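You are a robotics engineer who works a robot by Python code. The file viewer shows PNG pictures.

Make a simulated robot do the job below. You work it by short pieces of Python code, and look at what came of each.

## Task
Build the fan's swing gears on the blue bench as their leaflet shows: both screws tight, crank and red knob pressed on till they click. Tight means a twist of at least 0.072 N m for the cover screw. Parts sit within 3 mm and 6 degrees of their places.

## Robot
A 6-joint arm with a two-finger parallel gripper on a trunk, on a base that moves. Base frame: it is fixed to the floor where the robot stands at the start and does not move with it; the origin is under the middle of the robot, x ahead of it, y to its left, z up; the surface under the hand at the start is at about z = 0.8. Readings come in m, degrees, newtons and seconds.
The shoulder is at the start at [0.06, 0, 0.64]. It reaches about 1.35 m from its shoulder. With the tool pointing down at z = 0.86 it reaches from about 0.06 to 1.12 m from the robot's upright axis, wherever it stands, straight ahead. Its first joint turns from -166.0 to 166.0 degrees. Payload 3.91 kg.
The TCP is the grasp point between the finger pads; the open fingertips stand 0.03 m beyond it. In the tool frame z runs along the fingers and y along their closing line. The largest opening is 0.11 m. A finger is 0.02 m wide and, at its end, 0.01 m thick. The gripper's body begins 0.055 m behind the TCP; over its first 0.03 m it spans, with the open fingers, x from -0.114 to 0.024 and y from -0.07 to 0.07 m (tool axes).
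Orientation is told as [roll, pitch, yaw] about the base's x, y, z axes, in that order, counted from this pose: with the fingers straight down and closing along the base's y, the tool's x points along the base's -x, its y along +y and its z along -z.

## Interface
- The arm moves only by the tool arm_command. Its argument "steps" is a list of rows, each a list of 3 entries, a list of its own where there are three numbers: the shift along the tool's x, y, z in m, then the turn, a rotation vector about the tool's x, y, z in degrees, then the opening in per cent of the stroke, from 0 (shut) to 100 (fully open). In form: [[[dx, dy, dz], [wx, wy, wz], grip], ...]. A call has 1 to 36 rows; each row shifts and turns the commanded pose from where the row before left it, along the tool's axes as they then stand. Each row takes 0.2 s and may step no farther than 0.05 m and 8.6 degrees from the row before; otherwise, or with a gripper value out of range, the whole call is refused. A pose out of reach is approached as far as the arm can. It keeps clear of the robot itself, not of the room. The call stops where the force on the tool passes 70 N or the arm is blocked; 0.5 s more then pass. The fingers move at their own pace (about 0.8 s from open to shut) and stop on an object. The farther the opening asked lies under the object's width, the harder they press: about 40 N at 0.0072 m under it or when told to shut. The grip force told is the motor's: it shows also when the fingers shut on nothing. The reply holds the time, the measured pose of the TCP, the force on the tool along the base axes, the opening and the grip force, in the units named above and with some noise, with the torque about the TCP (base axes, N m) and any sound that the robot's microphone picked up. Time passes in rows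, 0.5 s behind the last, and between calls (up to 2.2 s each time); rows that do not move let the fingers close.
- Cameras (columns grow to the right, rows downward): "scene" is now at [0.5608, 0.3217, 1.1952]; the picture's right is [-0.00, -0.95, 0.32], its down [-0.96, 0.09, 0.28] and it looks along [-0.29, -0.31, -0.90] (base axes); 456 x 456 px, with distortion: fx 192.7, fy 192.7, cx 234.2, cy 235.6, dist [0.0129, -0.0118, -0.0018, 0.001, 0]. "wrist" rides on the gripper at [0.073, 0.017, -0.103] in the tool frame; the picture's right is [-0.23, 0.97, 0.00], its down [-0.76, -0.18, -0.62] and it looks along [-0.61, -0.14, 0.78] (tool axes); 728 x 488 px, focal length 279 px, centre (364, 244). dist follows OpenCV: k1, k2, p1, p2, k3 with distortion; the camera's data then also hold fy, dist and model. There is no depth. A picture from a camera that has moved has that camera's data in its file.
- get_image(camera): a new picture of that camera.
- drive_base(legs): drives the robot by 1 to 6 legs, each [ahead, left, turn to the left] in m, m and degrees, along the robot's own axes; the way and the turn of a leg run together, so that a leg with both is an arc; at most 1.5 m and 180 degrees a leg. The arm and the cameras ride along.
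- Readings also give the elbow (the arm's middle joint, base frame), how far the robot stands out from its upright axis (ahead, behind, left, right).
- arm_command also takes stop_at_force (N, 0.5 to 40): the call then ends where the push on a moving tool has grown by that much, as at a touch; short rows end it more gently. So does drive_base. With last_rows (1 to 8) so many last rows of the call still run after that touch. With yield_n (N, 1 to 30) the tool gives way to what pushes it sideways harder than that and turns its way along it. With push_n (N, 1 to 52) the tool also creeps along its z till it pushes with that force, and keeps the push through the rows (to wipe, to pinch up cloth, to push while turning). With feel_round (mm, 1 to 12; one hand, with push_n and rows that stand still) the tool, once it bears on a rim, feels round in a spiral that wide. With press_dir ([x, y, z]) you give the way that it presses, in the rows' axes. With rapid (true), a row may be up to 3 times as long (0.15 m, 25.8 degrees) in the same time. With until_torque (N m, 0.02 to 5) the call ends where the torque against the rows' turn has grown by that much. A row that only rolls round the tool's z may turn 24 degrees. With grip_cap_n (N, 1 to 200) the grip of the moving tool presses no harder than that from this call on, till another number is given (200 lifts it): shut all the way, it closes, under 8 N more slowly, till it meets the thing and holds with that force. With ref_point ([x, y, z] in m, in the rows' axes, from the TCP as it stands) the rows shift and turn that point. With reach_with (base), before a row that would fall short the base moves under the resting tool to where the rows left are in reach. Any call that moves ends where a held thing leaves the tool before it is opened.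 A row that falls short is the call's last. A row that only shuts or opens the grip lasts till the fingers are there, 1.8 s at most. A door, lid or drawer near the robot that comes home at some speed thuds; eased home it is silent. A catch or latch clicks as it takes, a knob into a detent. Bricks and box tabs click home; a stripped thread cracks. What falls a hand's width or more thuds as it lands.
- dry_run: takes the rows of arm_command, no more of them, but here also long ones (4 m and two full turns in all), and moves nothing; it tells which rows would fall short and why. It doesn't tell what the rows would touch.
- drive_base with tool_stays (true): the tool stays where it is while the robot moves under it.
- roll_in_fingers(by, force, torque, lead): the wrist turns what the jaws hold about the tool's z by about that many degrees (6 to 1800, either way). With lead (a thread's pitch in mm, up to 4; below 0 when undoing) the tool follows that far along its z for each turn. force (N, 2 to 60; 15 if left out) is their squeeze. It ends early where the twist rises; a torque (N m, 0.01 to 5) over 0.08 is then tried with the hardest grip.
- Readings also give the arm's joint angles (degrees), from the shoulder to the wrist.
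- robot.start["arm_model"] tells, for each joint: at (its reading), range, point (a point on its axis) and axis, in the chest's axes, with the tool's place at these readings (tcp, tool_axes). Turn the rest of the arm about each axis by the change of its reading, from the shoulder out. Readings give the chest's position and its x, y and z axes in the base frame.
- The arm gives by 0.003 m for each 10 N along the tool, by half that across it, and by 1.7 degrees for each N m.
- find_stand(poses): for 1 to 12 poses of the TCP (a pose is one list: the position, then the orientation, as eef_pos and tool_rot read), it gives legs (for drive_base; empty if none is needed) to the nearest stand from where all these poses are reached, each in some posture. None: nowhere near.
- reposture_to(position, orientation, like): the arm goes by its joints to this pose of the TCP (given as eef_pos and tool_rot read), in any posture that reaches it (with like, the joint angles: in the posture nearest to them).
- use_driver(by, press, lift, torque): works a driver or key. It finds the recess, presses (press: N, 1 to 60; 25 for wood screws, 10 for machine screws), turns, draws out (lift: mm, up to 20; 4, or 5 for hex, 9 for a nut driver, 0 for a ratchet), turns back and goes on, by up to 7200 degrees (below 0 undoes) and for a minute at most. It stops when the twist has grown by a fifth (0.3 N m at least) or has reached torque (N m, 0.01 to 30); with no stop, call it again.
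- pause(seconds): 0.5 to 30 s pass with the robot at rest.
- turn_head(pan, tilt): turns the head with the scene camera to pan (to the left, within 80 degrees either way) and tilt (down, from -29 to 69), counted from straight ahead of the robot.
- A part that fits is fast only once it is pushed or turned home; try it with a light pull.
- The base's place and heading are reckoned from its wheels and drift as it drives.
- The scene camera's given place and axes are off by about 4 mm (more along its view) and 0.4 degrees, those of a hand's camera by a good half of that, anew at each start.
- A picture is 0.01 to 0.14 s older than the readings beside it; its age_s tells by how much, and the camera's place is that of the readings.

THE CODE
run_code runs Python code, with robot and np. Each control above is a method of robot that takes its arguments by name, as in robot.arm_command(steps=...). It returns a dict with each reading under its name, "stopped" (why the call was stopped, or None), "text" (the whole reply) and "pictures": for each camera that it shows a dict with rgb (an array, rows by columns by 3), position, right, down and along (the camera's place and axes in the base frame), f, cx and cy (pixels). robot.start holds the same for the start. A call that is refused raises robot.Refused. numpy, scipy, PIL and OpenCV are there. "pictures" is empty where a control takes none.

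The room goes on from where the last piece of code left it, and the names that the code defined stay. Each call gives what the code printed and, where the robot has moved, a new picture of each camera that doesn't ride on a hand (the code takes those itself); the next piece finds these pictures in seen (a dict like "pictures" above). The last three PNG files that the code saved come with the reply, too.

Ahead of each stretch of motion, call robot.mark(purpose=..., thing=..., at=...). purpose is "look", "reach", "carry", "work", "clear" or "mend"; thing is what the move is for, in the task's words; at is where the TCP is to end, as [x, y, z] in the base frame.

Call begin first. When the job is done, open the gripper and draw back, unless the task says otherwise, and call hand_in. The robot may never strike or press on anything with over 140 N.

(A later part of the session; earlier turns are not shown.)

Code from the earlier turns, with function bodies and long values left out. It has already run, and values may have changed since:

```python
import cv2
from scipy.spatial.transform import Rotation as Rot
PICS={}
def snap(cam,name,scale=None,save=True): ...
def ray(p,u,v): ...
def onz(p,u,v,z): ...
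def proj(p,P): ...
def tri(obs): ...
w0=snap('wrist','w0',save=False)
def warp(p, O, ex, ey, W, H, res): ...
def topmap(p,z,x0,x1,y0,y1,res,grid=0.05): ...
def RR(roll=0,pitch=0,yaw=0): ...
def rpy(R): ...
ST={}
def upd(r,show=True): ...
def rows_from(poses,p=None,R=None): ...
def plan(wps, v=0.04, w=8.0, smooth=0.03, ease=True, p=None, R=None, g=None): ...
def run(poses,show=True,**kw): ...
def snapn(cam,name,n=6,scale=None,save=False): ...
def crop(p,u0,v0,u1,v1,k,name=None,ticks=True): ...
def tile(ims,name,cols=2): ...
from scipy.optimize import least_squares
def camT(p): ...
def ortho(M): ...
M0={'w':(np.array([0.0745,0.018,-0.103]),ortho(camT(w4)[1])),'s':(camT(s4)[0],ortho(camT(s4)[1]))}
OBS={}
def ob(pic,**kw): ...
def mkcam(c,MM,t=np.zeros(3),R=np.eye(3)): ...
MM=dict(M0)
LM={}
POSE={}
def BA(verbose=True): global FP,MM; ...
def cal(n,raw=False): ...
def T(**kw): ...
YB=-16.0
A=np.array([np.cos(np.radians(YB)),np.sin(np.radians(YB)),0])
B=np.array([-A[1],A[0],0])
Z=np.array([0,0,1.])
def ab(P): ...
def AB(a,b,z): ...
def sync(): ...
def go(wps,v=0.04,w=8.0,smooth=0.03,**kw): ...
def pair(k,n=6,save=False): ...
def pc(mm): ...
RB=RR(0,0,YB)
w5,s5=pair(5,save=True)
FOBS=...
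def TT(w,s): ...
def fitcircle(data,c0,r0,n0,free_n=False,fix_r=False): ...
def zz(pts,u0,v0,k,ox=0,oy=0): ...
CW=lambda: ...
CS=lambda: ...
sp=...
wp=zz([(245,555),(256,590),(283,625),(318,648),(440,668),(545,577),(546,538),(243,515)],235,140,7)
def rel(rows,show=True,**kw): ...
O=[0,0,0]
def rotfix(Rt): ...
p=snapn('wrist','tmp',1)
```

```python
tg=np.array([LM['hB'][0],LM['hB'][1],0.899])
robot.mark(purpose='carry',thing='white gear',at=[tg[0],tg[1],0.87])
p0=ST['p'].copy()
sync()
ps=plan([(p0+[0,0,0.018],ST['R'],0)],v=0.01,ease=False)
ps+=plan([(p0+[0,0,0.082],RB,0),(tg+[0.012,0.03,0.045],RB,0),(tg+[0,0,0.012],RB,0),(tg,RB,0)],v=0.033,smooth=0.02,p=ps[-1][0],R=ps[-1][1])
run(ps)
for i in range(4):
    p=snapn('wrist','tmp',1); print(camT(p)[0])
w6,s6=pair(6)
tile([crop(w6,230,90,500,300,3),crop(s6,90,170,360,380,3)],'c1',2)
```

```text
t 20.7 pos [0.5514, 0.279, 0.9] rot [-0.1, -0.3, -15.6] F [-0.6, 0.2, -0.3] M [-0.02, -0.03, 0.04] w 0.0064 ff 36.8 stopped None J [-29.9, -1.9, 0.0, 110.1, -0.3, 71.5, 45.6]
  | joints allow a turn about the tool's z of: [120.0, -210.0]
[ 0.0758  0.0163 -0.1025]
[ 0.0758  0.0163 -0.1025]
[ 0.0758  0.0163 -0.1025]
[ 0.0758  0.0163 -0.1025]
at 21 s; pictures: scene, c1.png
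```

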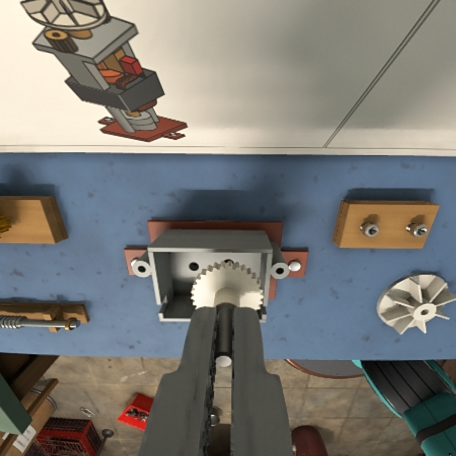

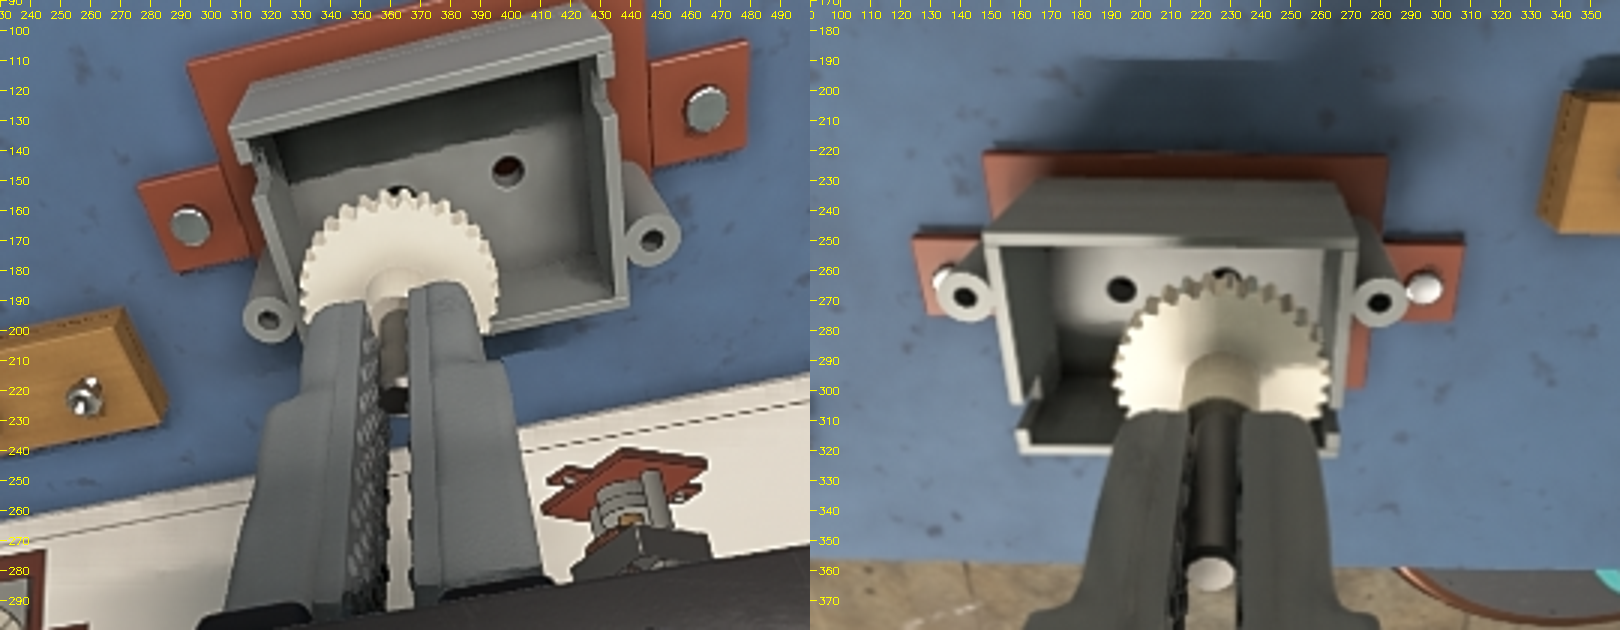

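```python
def patch(c,X,half,res=0.00025):
    im=warp(c,np.array(X)+half*A+half*B,-B,-A,2*half+res*1.01,2*half+res*1.01,res)
    return im.astype(np.float32)
TRK=['hB','hS','bL','bR','boL','boR','tRF','tRB','tLF','tLB','pFR','pFL','rFR','rFL','rBR','rBL','kFR','kFL','kBR','gFR','gBR']
def locate(k,refs=('4',),names=None,thr=0.86,add=True,verbose=True):
    k=str(k); names=names or TRK
    t0,R0_=PICS['w'+k]['tcp'],PICS['w'+k]['R']; found=[]
    for c in 'ws':
        cur=cal(c+k,raw=True); H,W=cur['rgb'].shape[:2]
        for nm in names:
            uv=proj(cur,LM[nm])[0]
            if not(10<uv[0]<W-10 and 10<uv[1]<H-10): continue
            best=None
            for rf in refs:
                if c+rf not in OBS[nm]: continue
                a=patch(cal(c+rf),LM[nm],0.0045); b=patch(cur,LM[nm],0.009)
                m=cv2.matchTemplate(b,a,cv2.TM_CCOEFF_NORMED); _,mx,_,(x,y)=cv2.minMaxLoc(m)
                if 0<x<m.shape[1]-1 and 0<y<m.shape[0]-1 and (best is None or mx>best[0]):
                    dx=0.5*(m[y,x-1]-m[y,x+1])/(m[y,x-1]-2*mx+m[y,x+1]);dy=0.5*(m[y-1,x]-m[y+1,x])/(m[y-1,x]-2*mx+m[y+1,x])
                    cx=(m.shape[1]-1)/2
                    best=(mx,proj(cur,LM[nm]-B*(x+dx-cx)*0.00025-A*(y+dy-cx)*0.00025)[0])
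            if best and best[0]>thr: found.append((c,nm,best[1],best[0]))
    def un(x): return t0+x[:3]*1e-3,Rot.from_rotvec(x[3:],degrees=True).as_matrix()@R0_
    def res(x):
        P=un(x); return np.concatenate([(proj(mkcam(c,MM,*P),LM[nm])[0]-uv)/0.3 for c,nm,uv,s in found]+[x[:3]/2,x[3:]/0.15])
    s=least_squares(res,np.zeros(6),loss='cauchy',f_scale=1.5)
    e=np.linalg.norm(s.fun[:-6].reshape(-1,2),axis=1)*0.3
    POSE[k]=un(s.x)
    if add:
        for (c,nm,uv,sc),ee in zip(found,e):
            if ee<0.7: OBS[nm][c+k]=tuple(uv)
    if verbose: print('locate',k,'delta',s.x.round(2),'n',[sum(1 for f,ee in zip(found,e) if f[0]==c and ee<0.7) for c in 'ws'],'of',len(found),'med',np.median(e).round(2),'pose',POSE[k][0],rpy(POSE[k][1]).round(2))
    return POSE[k]
def intool(k,X): t,R=POSE[str(k)]; return R.T@(np.array(X)-t)
locate(6); print('hB in tool',intool(6,LM['hB']),'vertical in tool',POSE['6'][1].T@-Z)
def circ(c,r,n=(0,0,1),N=48):
    n=np.array(n,float);n/=np.linalg.norm(n); e1=np.cross(n,[0.3,1,0.2]);e1/=np.linalg.norm(e1);e2=np.cross(n,e1);t=np.linspace(0,2*np.pi,N,endpoint=False)
    return np.array(c)+r*(np.cos(t)[:,None]*e1+np.sin(t)[:,None]*e2)
def over(n,pts,box=None,k=6,tool=False,half=45,col=(255,0,255)):
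    c=mkcam(n[0],MM) if tool else cal(n); uv=proj(c,np.vstack(pts))
    if box is None:
        m=((uv.min(0)+uv.max(0))/2).astype(int); box=(m[0]-half,m[1]-half,m[0]+half,m[1]+half)
    box=[int(b) for b in box]
    im=crop(PICS[n],*box,k)
    for u,v in uv: cv2.circle(im,(int(round((u-box[0])*k-0.5)),int(round((v-box[1])*k-0.5))),1,col,-1)
    return im
top=TT((362.3,223.5),(223.4,361.3)); print(top)
m=[circ([top[0][0],top[0][1],top[0][2]+0.0361],0.020),circ(top[0],0.003,N=16)]
tile([over('w6',m,tool=True,half=55),over('s6',m,tool=True,half=55)],'c1')
```

```text
locate 6 delta [-1.33  0.71  1.01 -0.13  0.03 -0.03] n [18, 17] of 35 med 0.17 pose [0.5501 0.2797 0.901 ] [ -0.24  -0.31 -15.63]
hB in tool [0.0024 0.0007 0.0876] vertical in tool [0.0054 0.0041 1.    ]
(array([-0.0006, -0.0002,  0.0115]), [0.0003, 0.0003])
at 21 s; pictures: c1.png
```

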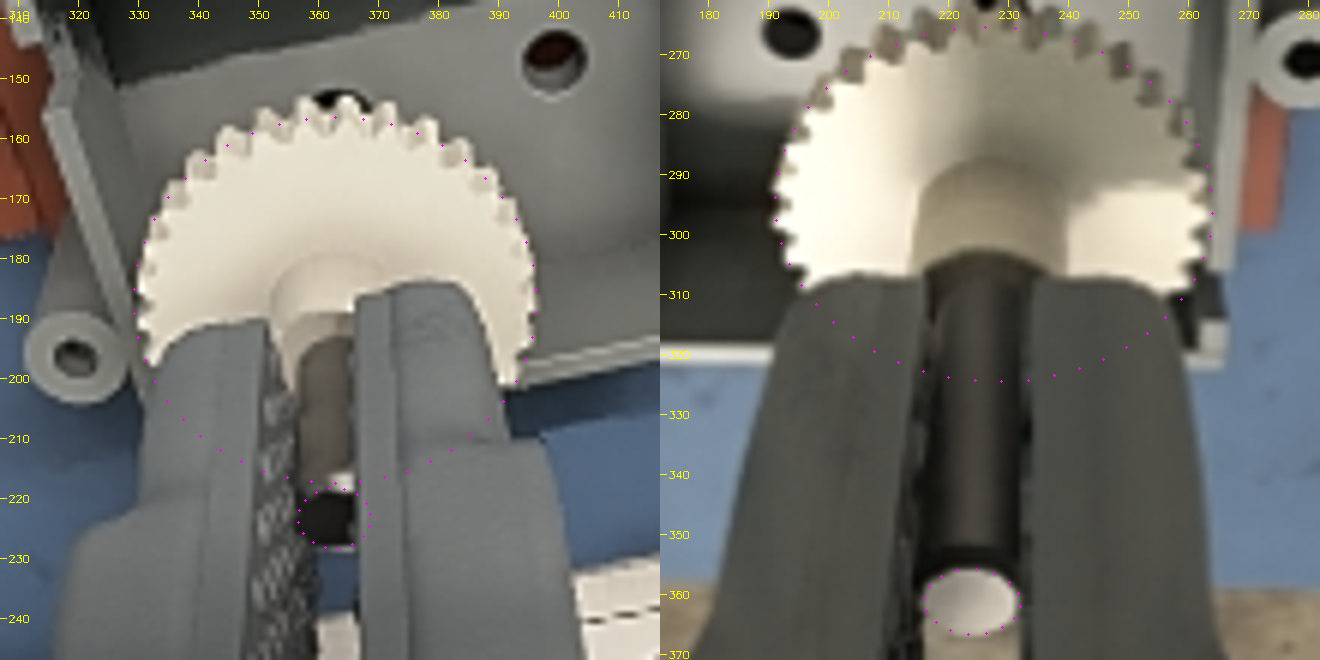

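```python
rel([([0.0029,0.0007,0.004],O,0),([0,0,0.005],O,0),([0,0,0.005],O,0),([0,0,0.002],O,0)],stop_at_force=5)
w7,s7=pair(7); locate(7,refs=('4','6')); print('hB in tool',intool(7,LM['hB']))
```

```text
t 21.9 pos [0.5476, 0.2804, 0.884] rot [-0.2, -0.3, -15.6] F [0.3, -0.8, -0.5] M [0.02, -0.02, 0.0] w 0.0064 ff 36.3 stopped None J [-30.1, -1.6, 0.0, 111.5, -0.4, 69.9, 45.9]
  | joints allow a turn about the tool's z of: [120.0, -210.0]
locate 7 delta [ 0.89  0.49  1.42 -0.07 -0.05 -0.03] n [17, 13] of 31 med 0.13 pose [0.5485 0.2809 0.8854] [ -0.25  -0.37 -15.62]
hB in tool [ 0.0006 -0.      0.072 ]
at 22 s; pictures: scene
```

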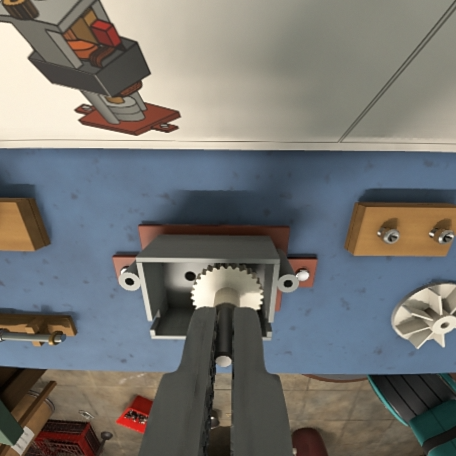

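```python
sol=BA()
for s in POSE: print(s,'cam resid', (mkcam('w',MM,*POSE[s])['position']-PICS['w'+s]['position'])@POSE[s][1],'camT',camT(PICS['w'+s])[0],camT(PICS['s'+s])[0], Rot.from_matrix(ortho(camT(PICS['w'+s])[1])@M0['w'][1].T).as_rotvec(degrees=True).round(2))
print('hB in tool',intool(6,LM['hB']),intool(7,LM['hB']),TT((362.3,223.5),(223.4,361.3)))
w8,s8=pair(8); print(camT(w8)[0]); locate(8,refs=('7',),add=False); print('hB in tool',intool(8,LM['hB']))
```

```text
mount [ 0.75  0.09 -0.1  -0.15 -0.02  0.1   1.62 -4.97 -3.46 -0.47 -0.23 -0.3 ] finger [-0.45  1.39  0.  ]
 st 0 [ 0.69 -0.43 -0.12  0.02 -0.03 -0.01]
 st 4 [-0.1   0.48 -0.72 -0.01  0.01  0.01]
 st 5 [-0.39 -0.6  -0.34  0.06 -0.01  0.01]
 st 6 [-1.23  0.37  0.39 -0.06  0.03 -0.01]
 st 7 [ 0.99  0.17  0.8  -0.   -0.04 -0.01]
{'w4': 0.16, 's4': 0.15, 'w0': 0.2, 'w5': 0.17, 'w6': 0.1, 's6': 0.15, 'w7': 0.08, 's7': 0.13, 's5': 0.17, 'f': 0.13, 'prior': 0.18}
0 cam resid [ 0.0009 -0.0009  0.0009] camT [ 0.0737  0.0185 -0.1038] [-0.0824 -0.0304 -0.0402] [-0.07  0.01 -0.02]
4 cam resid [ 0.0001 -0.0012 -0.0009] camT [ 0.0753  0.0197 -0.1015] [-0.0731  0.001  -0.0346] [0. 0. 0.]
5 cam resid [ 0.0014 -0.0014 -0.0009] camT [ 0.0741  0.0187 -0.1019] [-0.0733  0.001  -0.0349] [-0.07 -0.15  0.06]
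6 cam resid [ 0.0007  0.0019 -0.001 ] camT [ 0.0758  0.0163 -0.1025] [-0.0723  0.0005 -0.0354] [0.05 0.02 0.1 ]
7 cam resid [ 0.0004 -0.0001 -0.0014] camT [ 0.074   0.0186 -0.1025] [-0.0744  0.001  -0.0357] [-0.03 -0.05  0.07]
hB in tool [0.0024 0.0007 0.0876] [ 0.0006 -0.      0.0721] (array([-0.0006, -0.0002,  0.0115]), [0.0003, 0.0003])
[ 0.074   0.0186 -0.1025]
locate 8 delta [ 1.01  0.17  0.8   0.   -0.03 -0.01] n [17, 13] of 30 med 0.02 pose [0.5486 0.2806 0.8848] [ -0.19  -0.33 -15.61]
hB in tool [ 0.0006 -0.      0.0721]
at 22 s; pictures: none, as the robot has not moved
```

```python
rel([([0.0011,0.0001,0.002],O,0)]+[([0,0,0.003],O,0)]*6,stop_at_force=5)
w8,s8=pair(8); locate(8,refs=('6','7')); print('hB in tool',intool(8,LM['hB']))
tile([crop(w8,230,90,500,300,3),crop(s8,90,170,360,380,3)],'c1',2)
```

```text
t 23.9 pos [0.5477, 0.2824, 0.8699] rot [-0.3, -0.5, -15.6] F [2.0, -0.8, 2.3] M [-0.01, -0.09, 0.01] w 0.0064 ff 35.9 stopped stopped in row 7: the force on the tool changed by as much as was asked; the commanded pose now lies on the row's line, as far along as the tool got J [-30.3, -1.3, 0.0, 112.8, -0.5, 68.2, 46.1]
  | joints allow a turn about the tool's z of: [120.0, -210.0]
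  | stopped in row 7: the force on the tool changed by as much as was asked; the commanded pose now lies on the row's line, as far along as the tool got
locate 8 delta [-0.71 -0.84  0.25  0.09 -0.05 -0.01] n [17, 11] of 28 med 0.11 pose [0.547  0.2816 0.8701] [ -0.21  -0.52 -15.61]
hB in tool [-0.0011 -0.0006  0.0574]
at 24 s; pictures: scene, c1.png
```

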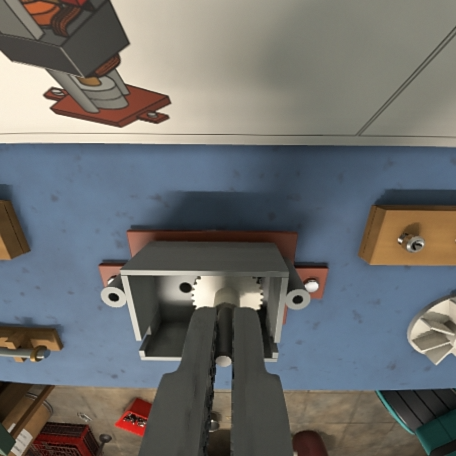

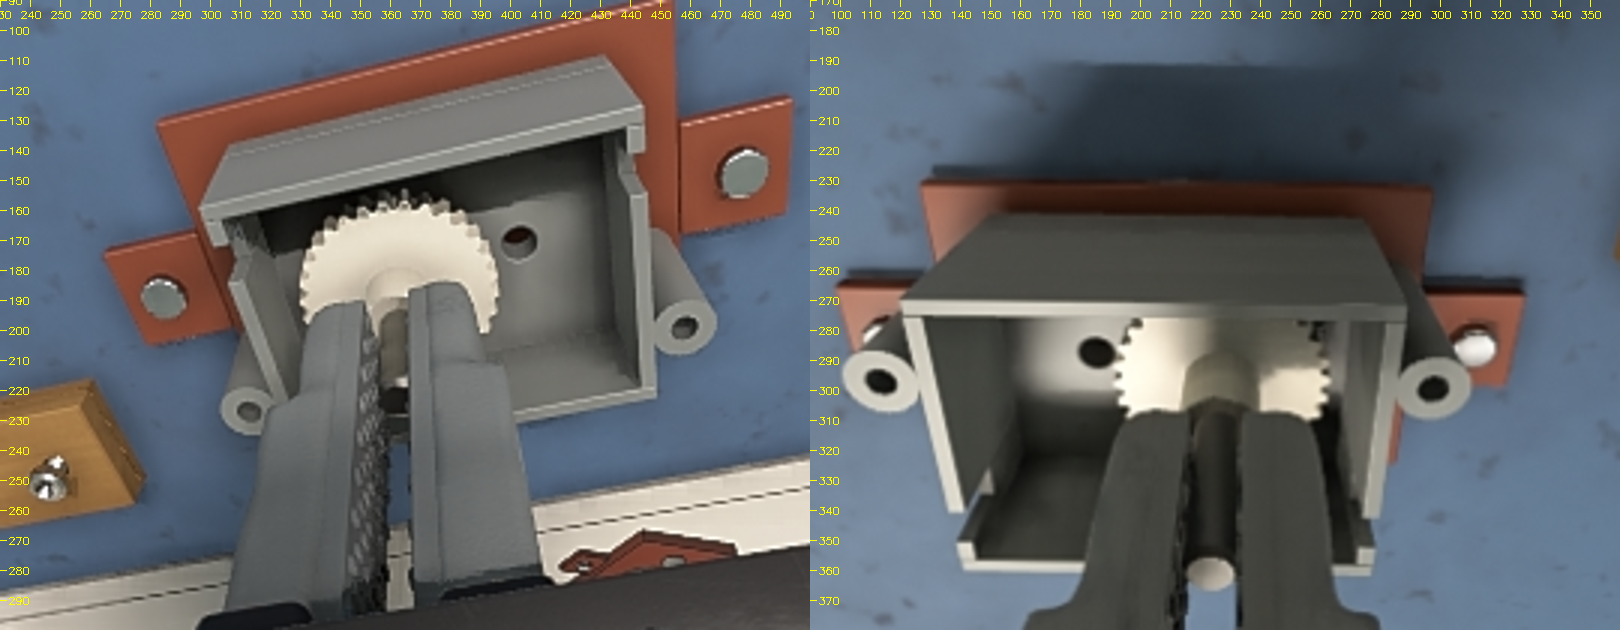

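```python
GY=np.array([LM['yT'][0],LM['yT'][1],0.878])
p0=ST['p'].copy()
robot.mark(purpose='clear',thing='white gear',at=(p0+[0,0,0.04]).tolist())
sync()
run([(p0,ST['R'],pc(20)),(p0+[0,0,0.012],ST['R'],pc(20)),(p0+[0,0,0.034],ST['R'],pc(22))],show=True)
w9,s9=pair(9,3)
robot.mark(purpose='reach',thing='yellow gear',at=GY.tolist())
Rm=RR(-0.1,-0.2,-15.9)
go([(p0+[0.01,0.02,0.05],None,pc(22)),(GY+[0,0,0.042],Rm,pc(22)),(GY,Rm,pc(22))],v=0.035,smooth=0.02)
w10,s10=pair(10); locate(10,refs=('5',),names=TRK+['gFL','gBL']); print('yT in tool',intool(10,LM['yT']))
m=[circ(LM['yT'],0.0022,N=12),circ(LM['yT']-[0,0,0.035],0.0131)]
tile([over('w10',m,half=60),over('s10',m,half=60),crop(w9,302,100,422,220,6),crop(s9,165,225,285,345,6)],'c1')
```

```text
t 25.2 pos [0.5459, 0.2829, 0.9028] rot [-0.3, -0.5, -15.6] F [-0.1, 1.1, 0.7] M [0.01, -0.01, 0.01] w 0.0204 ff 0.1 stopped None J [-30.4, -2.2, 0.0, 110.1, -0.5, 71.8, 46.2]
  | joints allow a turn about the tool's z of: [120.0, -210.0]
t 27.2 pos [0.6224, 0.4214, 0.8794] rot [0.4, 0.2, -16.1] F [1.1, -0.9, 0.2] M [-0.01, -0.02, 0.0] w 0.0204 ff 0.1 stopped None J [-36.8, 11.6, 0.0, 96.4, 0.4, 71.7, 52.9]
  | joints allow a turn about the tool's z of: [120.0, -220.0]
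locate 10 delta [ 0.22 -0.1   0.32  0.03 -0.01 -0.09] n [6, 5] of 14 med 0.39 pose [0.6226 0.4213 0.8797] [  0.43   0.2  -16.19]
yT in tool [0.0019 0.0012 0.0115]
at 27 s; pictures: scene, c1.png
```

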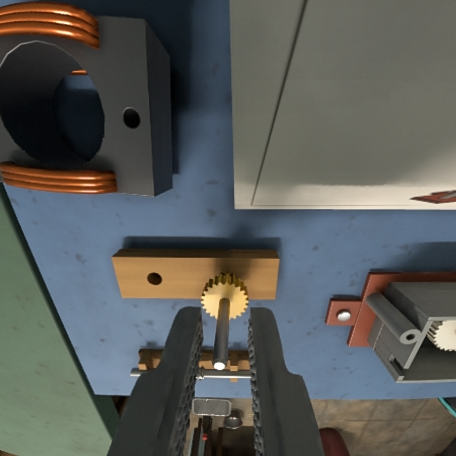

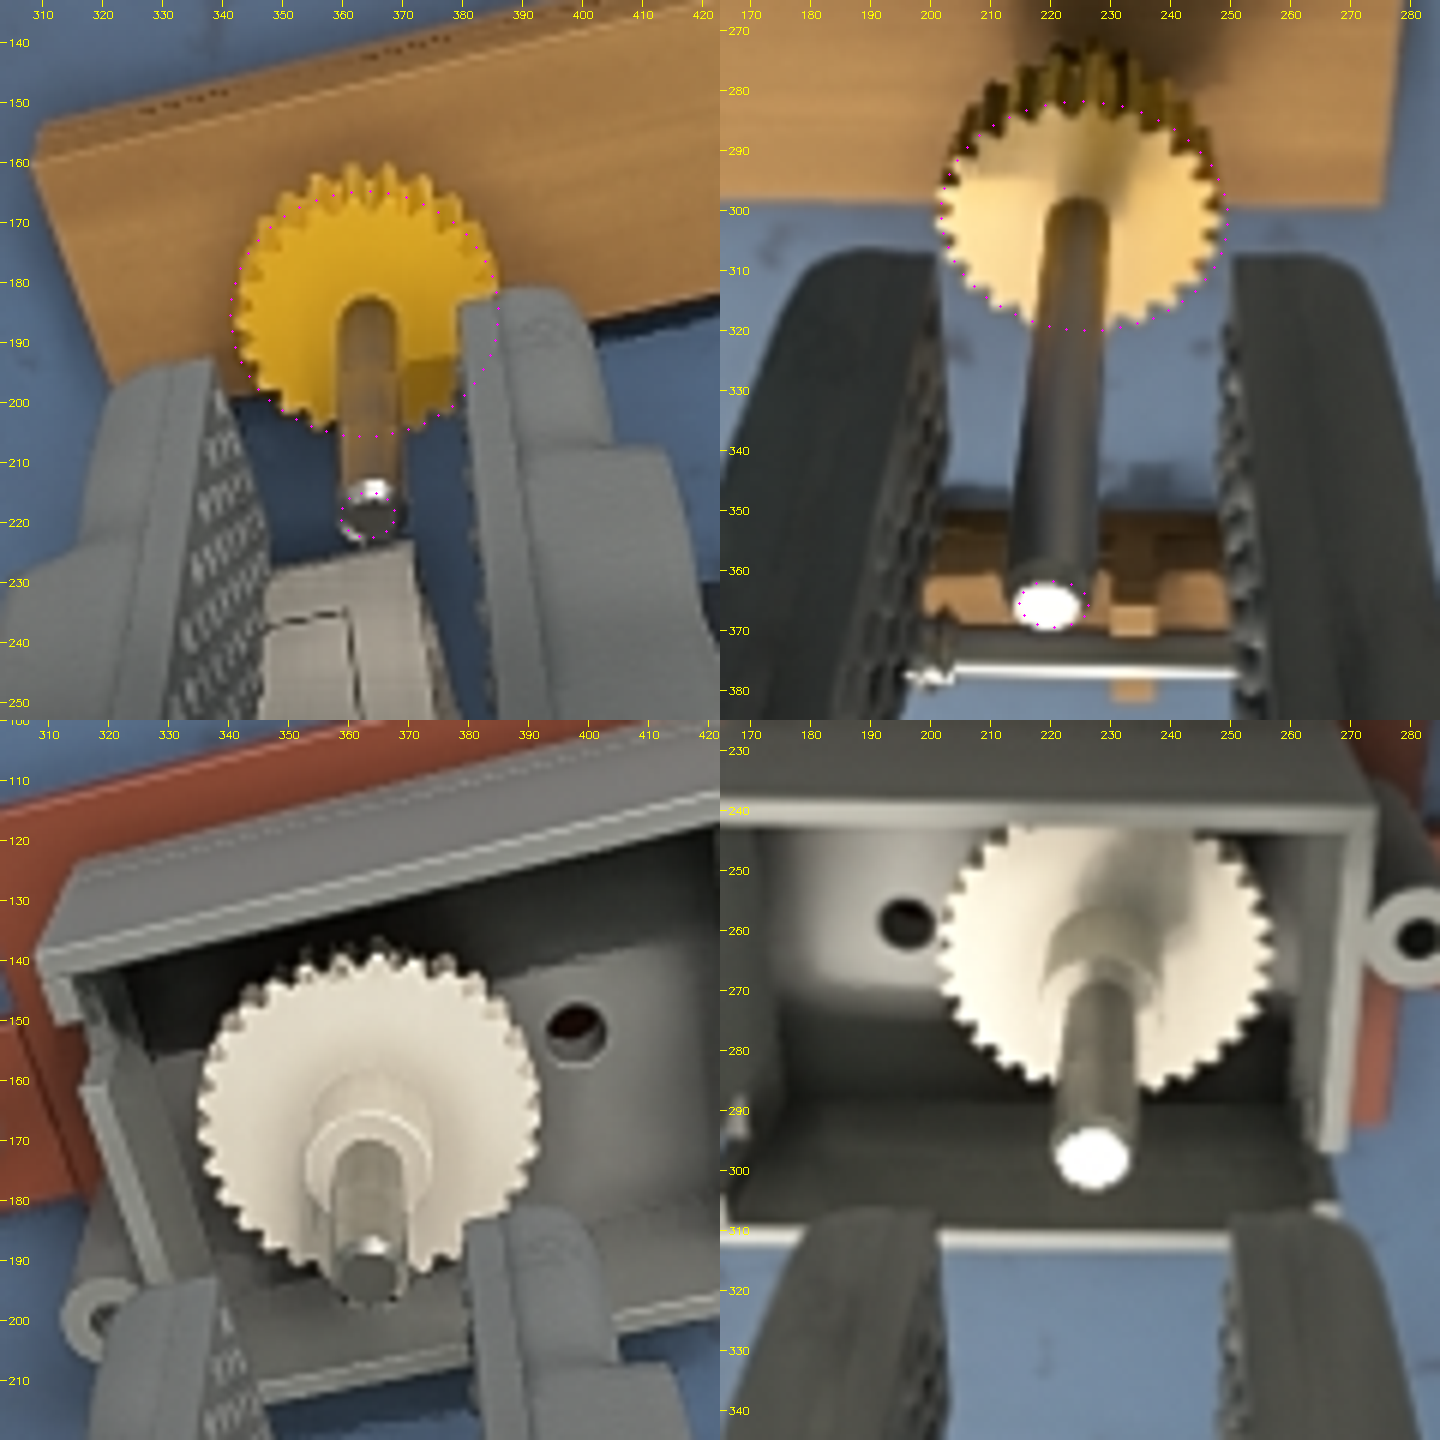

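```python
print(TT((364,219.3),(219.3,366)))
locate(9,refs=('4','6')); print('white top',ab(T(w9=(363.6,192.3),s9=(227,297.9))[0]),ab(LM['hB']))
rel([([0.0019,0.0016,0],O,pc(14)),(O,O,pc(13)),(O,O,0)])
assert 0.003<ST['r']['width']<0.008
tg=np.array([LM['hS'][0],LM['hS'][1],0.904])+[-0.0012,0.0005,0]
robot.mark(purpose='carry',thing='yellow gear',at=[tg[0],tg[1],0.88])
p0=ST['p'].copy()
ps=plan([(p0+[0,0,0.018],None,0)],v=0.01,ease=False)
ps+=plan([(p0+[0,0,0.056],None,0),(tg+[0,0,0.031],None,0),(tg,None,0)],v=0.028,smooth=0.012,p=ps[-1][0],R=ps[-1][1])
run(ps)
w11,s11=pair(11); locate(11,refs=('4','6','9')); print('hS in tool',intool(11,LM['hS']))
m=[circ([0,0,0.0115+0.035],0.0131),circ([0,0,0.0115],0.0022,N=12)]
tile([over('w11',m,tool=True,half=60),over('s11',m,tool=True,box=(165,250,285,380))],'c1')
```

```text
(array([0.0018, 0.0013, 0.0113]), [0.0003, 0.0003])
locate 9 delta [-0.05 -0.92  1.06  0.11 -0.   -0.  ] n [17, 16] of 33 med 0.11 pose [0.5458 0.282  0.9039] [ -0.19  -0.47 -15.6 ]
white top [0.449  0.4214 0.8581] [0.4498 0.4207 0.8127]
t 28.8 pos [0.6221, 0.4247, 0.8788] rot [0.1, 0.0, -16.1] F [0.4, 0.1, 0.3] M [-0.02, -0.01, 0.0] w 0.0046 ff 24.5 stopped None J [-37.2, 11.6, 0.0, 96.3, -0.1, 71.7, 53.4]
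  | mean force: [-0.01, -0.17, 0.44]
  | joints allow a turn about the tool's z of: [120.0, -220.0]
t 31.5 pos [0.5521, 0.3049, 0.9033] rot [0.1, 0.0, -16.1] F [0.9, -0.9, 0.1] M [-0.02, -0.02, 0.0] w 0.0046 ff 24.9 stopped None J [-31.9, -0.7, 0.0, 108.3, -0.1, 72.0, 48.1]
  | joints allow a turn about the tool's z of: [120.0, -220.0]
locate 11 delta [-0.21 -0.63  1.37 -0.06 -0.07 -0.03] n [18, 11] of 29 med 0.15 pose [0.5519 0.3043 0.9047] [  0.06  -0.08 -16.13]
hS in tool [-0.001   0.0019  0.0923]
at 31 s; pictures: scene, c1.png
```

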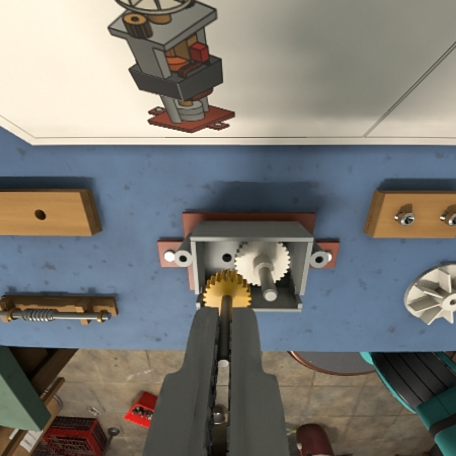

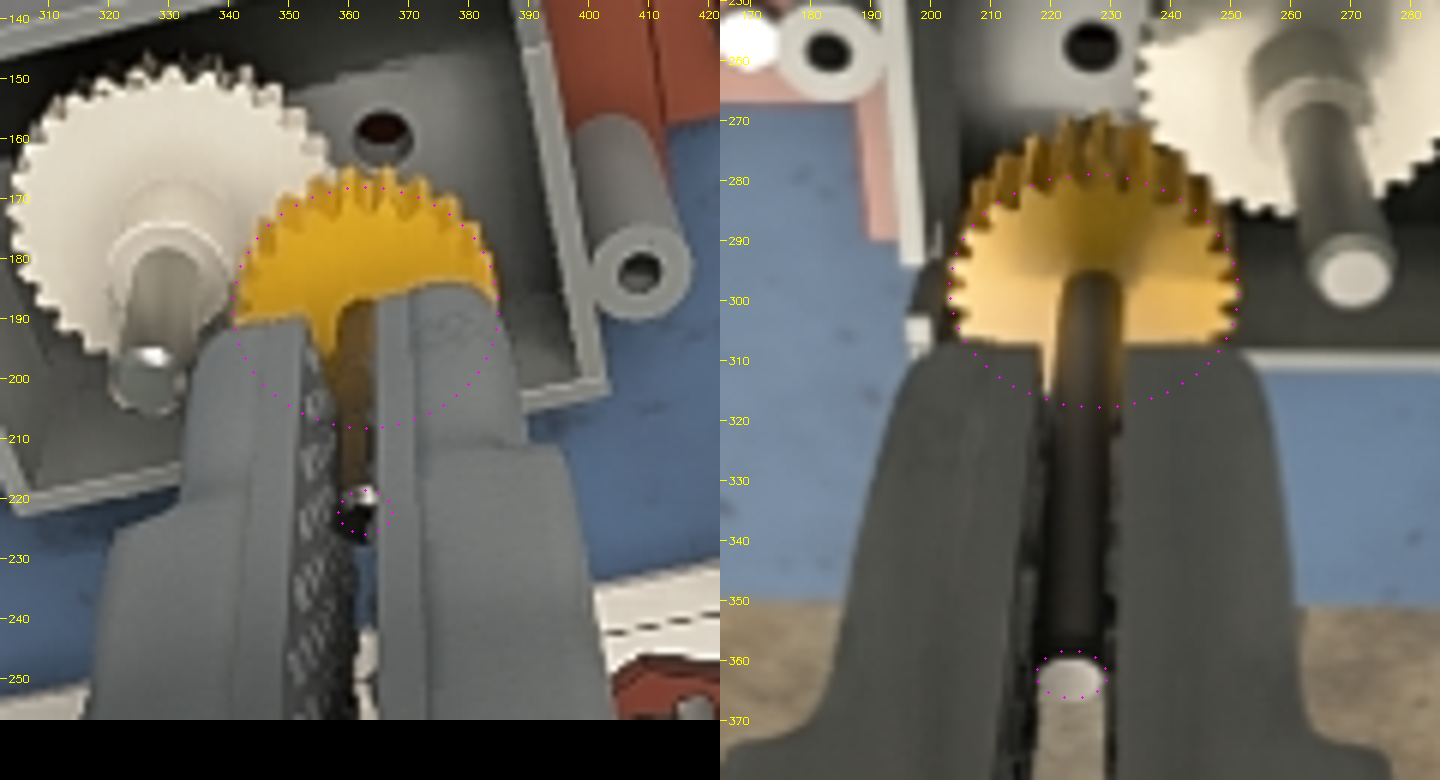

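```python
rel([([-0.0011,0.0019,0.004],O,0),([0,0,0.005],O,0),([0,0,0.003],O,0)],stop_at_force=5)
w12,s12=pair(12); locate(12,refs=('11','7')); print('hS in tool',intool(12,LM['hS']))
```

```text
t 32.6 pos [0.5523, 0.3067, 0.8913] rot [0.1, 0.0, -16.2] F [-0.8, 0.3, -0.3] M [0.02, 0.0, -0.02] w 0.0046 ff 25.1 stopped None J [-32.0, -0.2, 0.0, 109.1, -0.1, 70.8, 48.2]
  | joints allow a turn about the tool's z of: [120.0, -220.0]
locate 12 delta [ 0.79 -0.78  1.35 -0.08 -0.02  0.07] n [16, 9] of 26 med 0.12 pose [0.5531 0.3059 0.8927] [  0.03  -0.04 -16.13]
hS in tool [-0.0003  0.      0.0802]
at 33 s; pictures: scene
```

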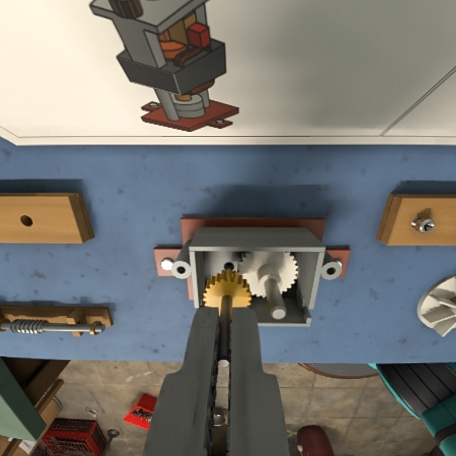

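```python
rel([([-0.0004,0,0.002],O,0)]+[([0,0,0.0025],O,0)]*6,stop_at_force=5)
w13,s13=pair(13); locate(13,refs=('11','12')); print('hS in tool',intool(13,LM['hS']))
tile([crop(w13,270,120,450,260,4),crop(s13,160,240,340,380,4)],'c1',2)
```

```text
t 34.8 pos [0.5531, 0.3073, 0.8781] rot [0.1, 0.2, -16.1] F [-2.7, 0.5, 1.4] M [0.05, 0.17, 0.02] w 0.0046 ff 25.0 stopped stopped in row 7: the force on the tool changed by as much as was asked; the commanded pose now lies on the row's line, as far along as the tool got J [-31.9, 0.3, 0.0, 110.0, 0.1, 69.5, 48.0]
  | joints allow a turn about the tool's z of: [120.0, -220.0]
  | stopped in row 7: the force on the tool changed by as much as was asked; the commanded pose now lies on the row's line, as far along as the tool got
locate 13 delta [ 0.67 -0.99  1.27 -0.05 -0.01 -0.04] n [17, 9] of 26 med 0.1 pose [0.5538 0.3063 0.8794] [  0.06   0.18 -16.14]
hS in tool [-0.0001 -0.0005  0.0669]
at 35 s; pictures: scene, c1.png
```

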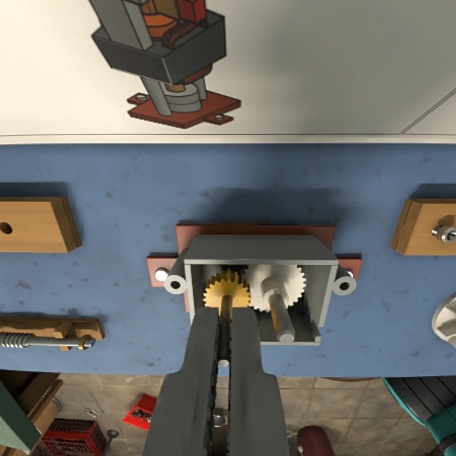

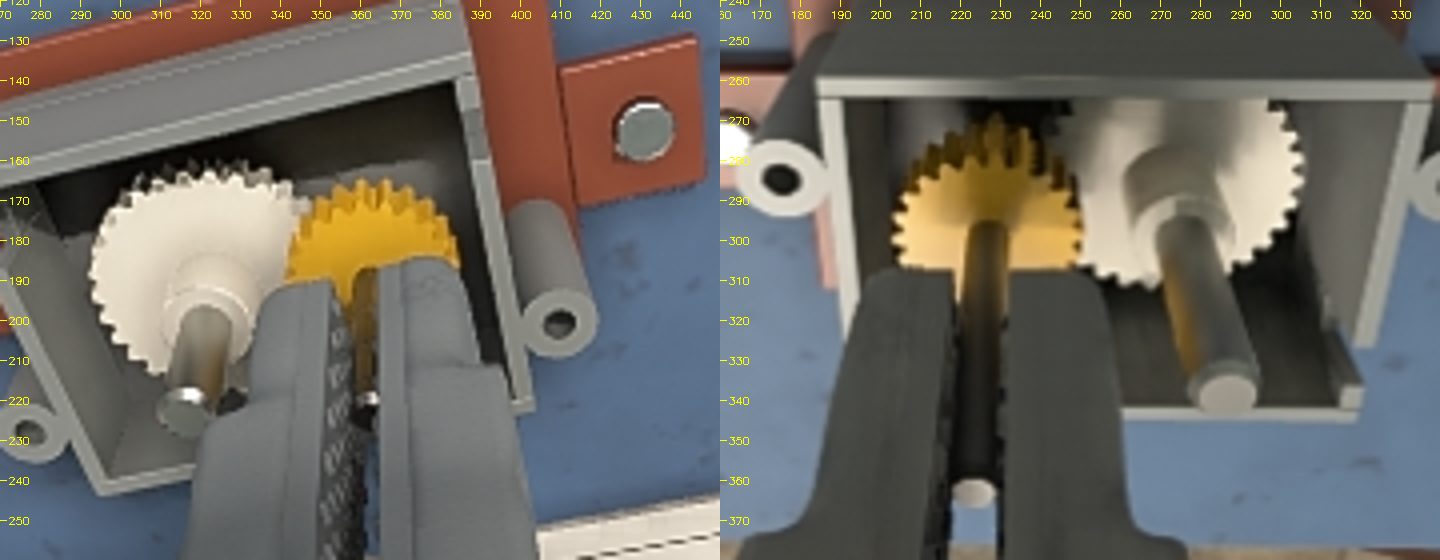

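```python
sol=BA(False)
tile([crop(w10,240,0,500,75,5),crop(w5,155,0,415,75,5),crop(s10,120,340,270,390,8),crop(s11,0,285,150,335,8),crop(w0,405,100,500,135,12)],'c1',1)
zr=LM['rFL'][2]
for nm,n,uv in [('L notch front in','w4',(416.9,114.3)),('L notch front out','w4',(420.7,113.4)),('L notch back in','w4',(418,125)),('L notch back out','w4',(421.7,124)),('L nf in','w5',(46.3,178.2)),('L nf out','w5',(51.2,176.6)),('L nb in','w5',(58.9,189.6)),('L nb out','w5',(63.7,188.2)),('R nf out','w4',(315,139)),('R nf in','w4',(318.8,137.8)),('R nb out','w4',(318.7,148.6)),('R nb in','w4',(322,147.8)),('Lf','s4',(177.3,279.4)),('Lb','s4',(176,272.3)),('Rf','s4',(263.5,280.5)),('Rb','s4',(264.4,273.1))]:
    print(nm,ab(onz(cal(n),*uv,zr)))
```

```text
L notch front in [0.4252 0.465  0.8357]
L notch front out [0.4252 0.4675 0.8357]
L notch back in [0.4322 0.4649 0.8357]
L notch back out [0.4321 0.4675 0.8357]
L nf in [0.4252 0.4639 0.8357]
L nf out [0.4251 0.4672 0.8357]
L nb in [0.4322 0.4645 0.8357]
L nb out [0.4321 0.4677 0.8357]
R nf out [0.4253 0.3939 0.8357]
R nf in [0.4252 0.3967 0.8357]
R nb out [0.4323 0.3942 0.8357]
R nb in [0.4323 0.3967 0.8357]
Lf [0.4251 0.4665 0.8357]
Lb [0.4318 0.4668 0.8357]
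Rf [0.4251 0.3958 0.8357]
Rb [0.4322 0.3955 0.8357]
at 35 s; pictures: none, as the robot has not moved
```

View /workdir/runs/start0/c1.png

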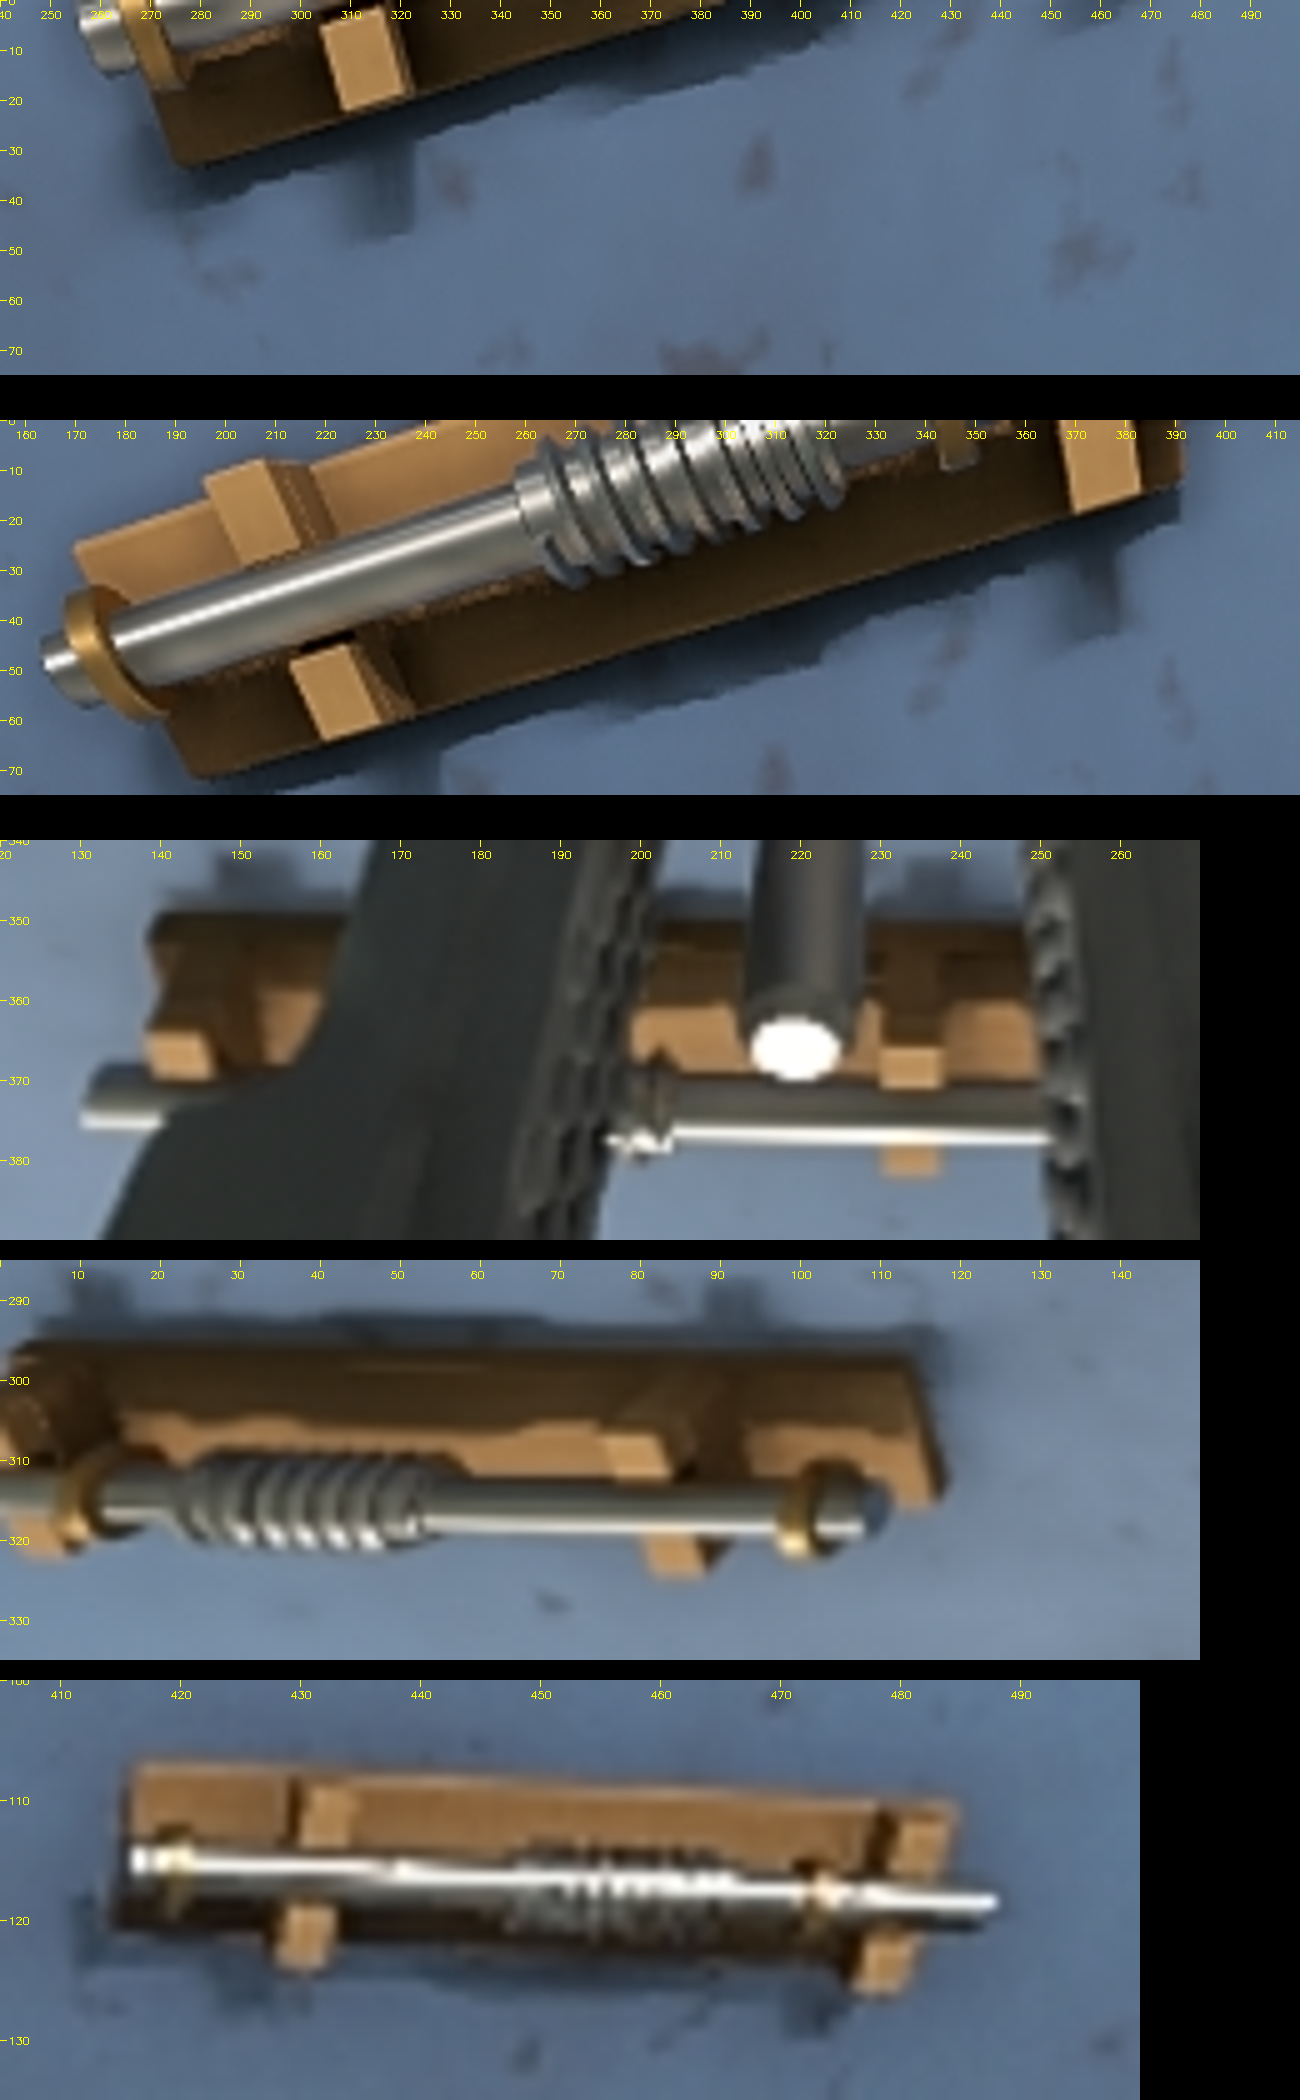

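```python
def Tab(**kw): X,e=T(**kw); return ab(X),e
print('post RB',Tab(w5=(222,54.3),w10=(312.7,12),s10=(233.8,368.4),s11=(79.5,309.4),w0=(430.4,121.5)))
print('post RF',Tab(w5=(205.7,18.2),w0=(432.3,111.3)))
print('post LB',Tab(s10=(142.3,367),s5=(195.9,376.8),w0=(478.6,123.7)))
print('collar R',Tab(w5=(177.3,46.5),s11=(101.5,316),s5=(318.3,383.5),w0=(419.5,115.8)))
print('collar L',Tab(s11=(10.5,315.2),s5=(212.1,382.6),w0=(473,118.7)))
print('end R',Tab(s11=(109.3,316.5),w5=(170,48.5),s5=(326.2,383.7)))
print('end L',Tab(s10=(131,372.2),w0=(487.6,119)))
print('worm R',Tab(w5=(261,20),s11=(54,315.5),s10=(203.5,373)))
zc=T(w5=(177.3,46.5),s11=(101.5,316),s5=(318.3,383.5),w0=(419.5,115.8))[0][2]
print('worm L',ab(onz(cal('s5'),225.5,383,zc)))
for k in ['hB','hS','bL','bR','rFL','rFR']: print(k,ab(LM[k]))
# notch depth
c=cal('w5'); o,d=ray(c,77.9,180); t=(0.4675-o@B)/(d@B); print('notch bottom',ab(o+t*d))
# finger profile
for uv in [(196.9,307.1),(178,308.5),(171,316),(151,369),(134,375),(100,455)]:
    o,d=ray(CS(),*uv); t=(-0.0095-o[0])/d[0]; print('finger',o+t*d-[0,0.0245/2,0])
```

```text
post RB (array([0.3976, 0.5737, 0.8143]), [0.0004, 0.0002, 0.0004, 0.0002, 0.0003])
post RF (array([0.3837, 0.5735, 0.8144]), [0.0001, 0.0001])
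post LB (array([0.3976, 0.6471, 0.8145]), [0.0003, 0.0002, 0.0002])
collar R (array([0.3907, 0.5556, 0.8144]), [0.001, 0.0007, 0.0005, 0.0001])
collar L (array([0.3911, 0.6359, 0.8153]), [0.0008, 0.001, 0.0004])
end R (array([0.3899, 0.5499, 0.8135]), [0.0002, 0.0006, 0.0008])
end L (array([0.3903, 0.6585, 0.8143]), [0.0001, 0.0001])
worm R (array([0.3906, 0.5979, 0.8144]), [0.0012, 0.0003, 0.0009])
worm L [0.3908 0.6251 0.8144]
hB [0.4497 0.421  0.8122]
hS [0.4475 0.447  0.8118]
bL [0.4595 0.4733 0.8361]
bR [0.4596 0.3887 0.836 ]
rFL [0.4178 0.4677 0.8357]
rFR [0.4178 0.3945 0.8359]
notch bottom [0.4319 0.4675 0.8259]
finger [-0.0095  0.0006  0.03  ]
finger [-0.0095  0.0089  0.029 ]
finger [-0.0095  0.0106  0.0246]
finger [-0.0095  0.0101  0.0025]
finger [-0.0095  0.0145  0.0006]
finger [-0.0095  0.0139 -0.0174]
at 35 s; pictures: none, as the robot has not moved
```

```python
RW=RR(0,0,YB+90)
GWm=AB(0.3906,0.6612,0.8385)
p0=ST['p'].copy()
robot.mark(purpose='clear',thing='yellow gear',at=(p0+[0,0,0.035]).tolist())
sync()
run([(p0,ST['R'],pc(13)),(p0+[0,0,0.012],ST['R'],pc(13)),(p0+[0,0,0.034],ST['R'],pc(13))])
w14,s14=pair(14,3)
robot.mark(purpose='reach',thing='worm shaft',at=GWm.tolist())
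go([(p0+AB(-0.01,0.04,0.045),RR(0,0,YB+18),pc(18)),(GWm+[0,0,0.04],RW,pc(20)),(GWm+[0,0,0.016],RW,pc(20))],v=0.035,w=8.4,smooth=0.02)
w15,s15=pair(15,save=True)
locate(14,refs=('11','9')); 
```

```text
t 36.2 pos [0.5545, 0.305, 0.9119] rot [0.0, 0.3, -16.1] F [0.5, 1.0, 0.5] M [0.03, 0.03, 0.02] w 0.0126 ff 0.1 stopped None J [-31.8, -0.4, 0.0, 107.3, 0.1, 73.1, 47.9]
  | joints allow a turn about the tool's z of: [120.0, -220.0]
t 39.2 pos [0.5575, 0.5278, 0.8547] rot [0.0, -0.1, 73.9] F [0.2, -0.8, -0.5] M [-0.01, 0.01, 0.02] w 0.0197 ff 0.1 stopped None J [-46.9, 14.2, 0.0, 95.4, 0.0, 70.1, -27.1]
  | joints allow a turn about the tool's z of: [200.0, -140.0]
locate 14 delta [ 0.16  1.18 -0.17 -0.04 -0.02  0.01] n [17, 11] of 28 med 0.09 pose [0.5547 0.3062 0.9117] [ -0.03   0.27 -16.09]
at 39 s; pictures: scene, s15.png, w15.png
```

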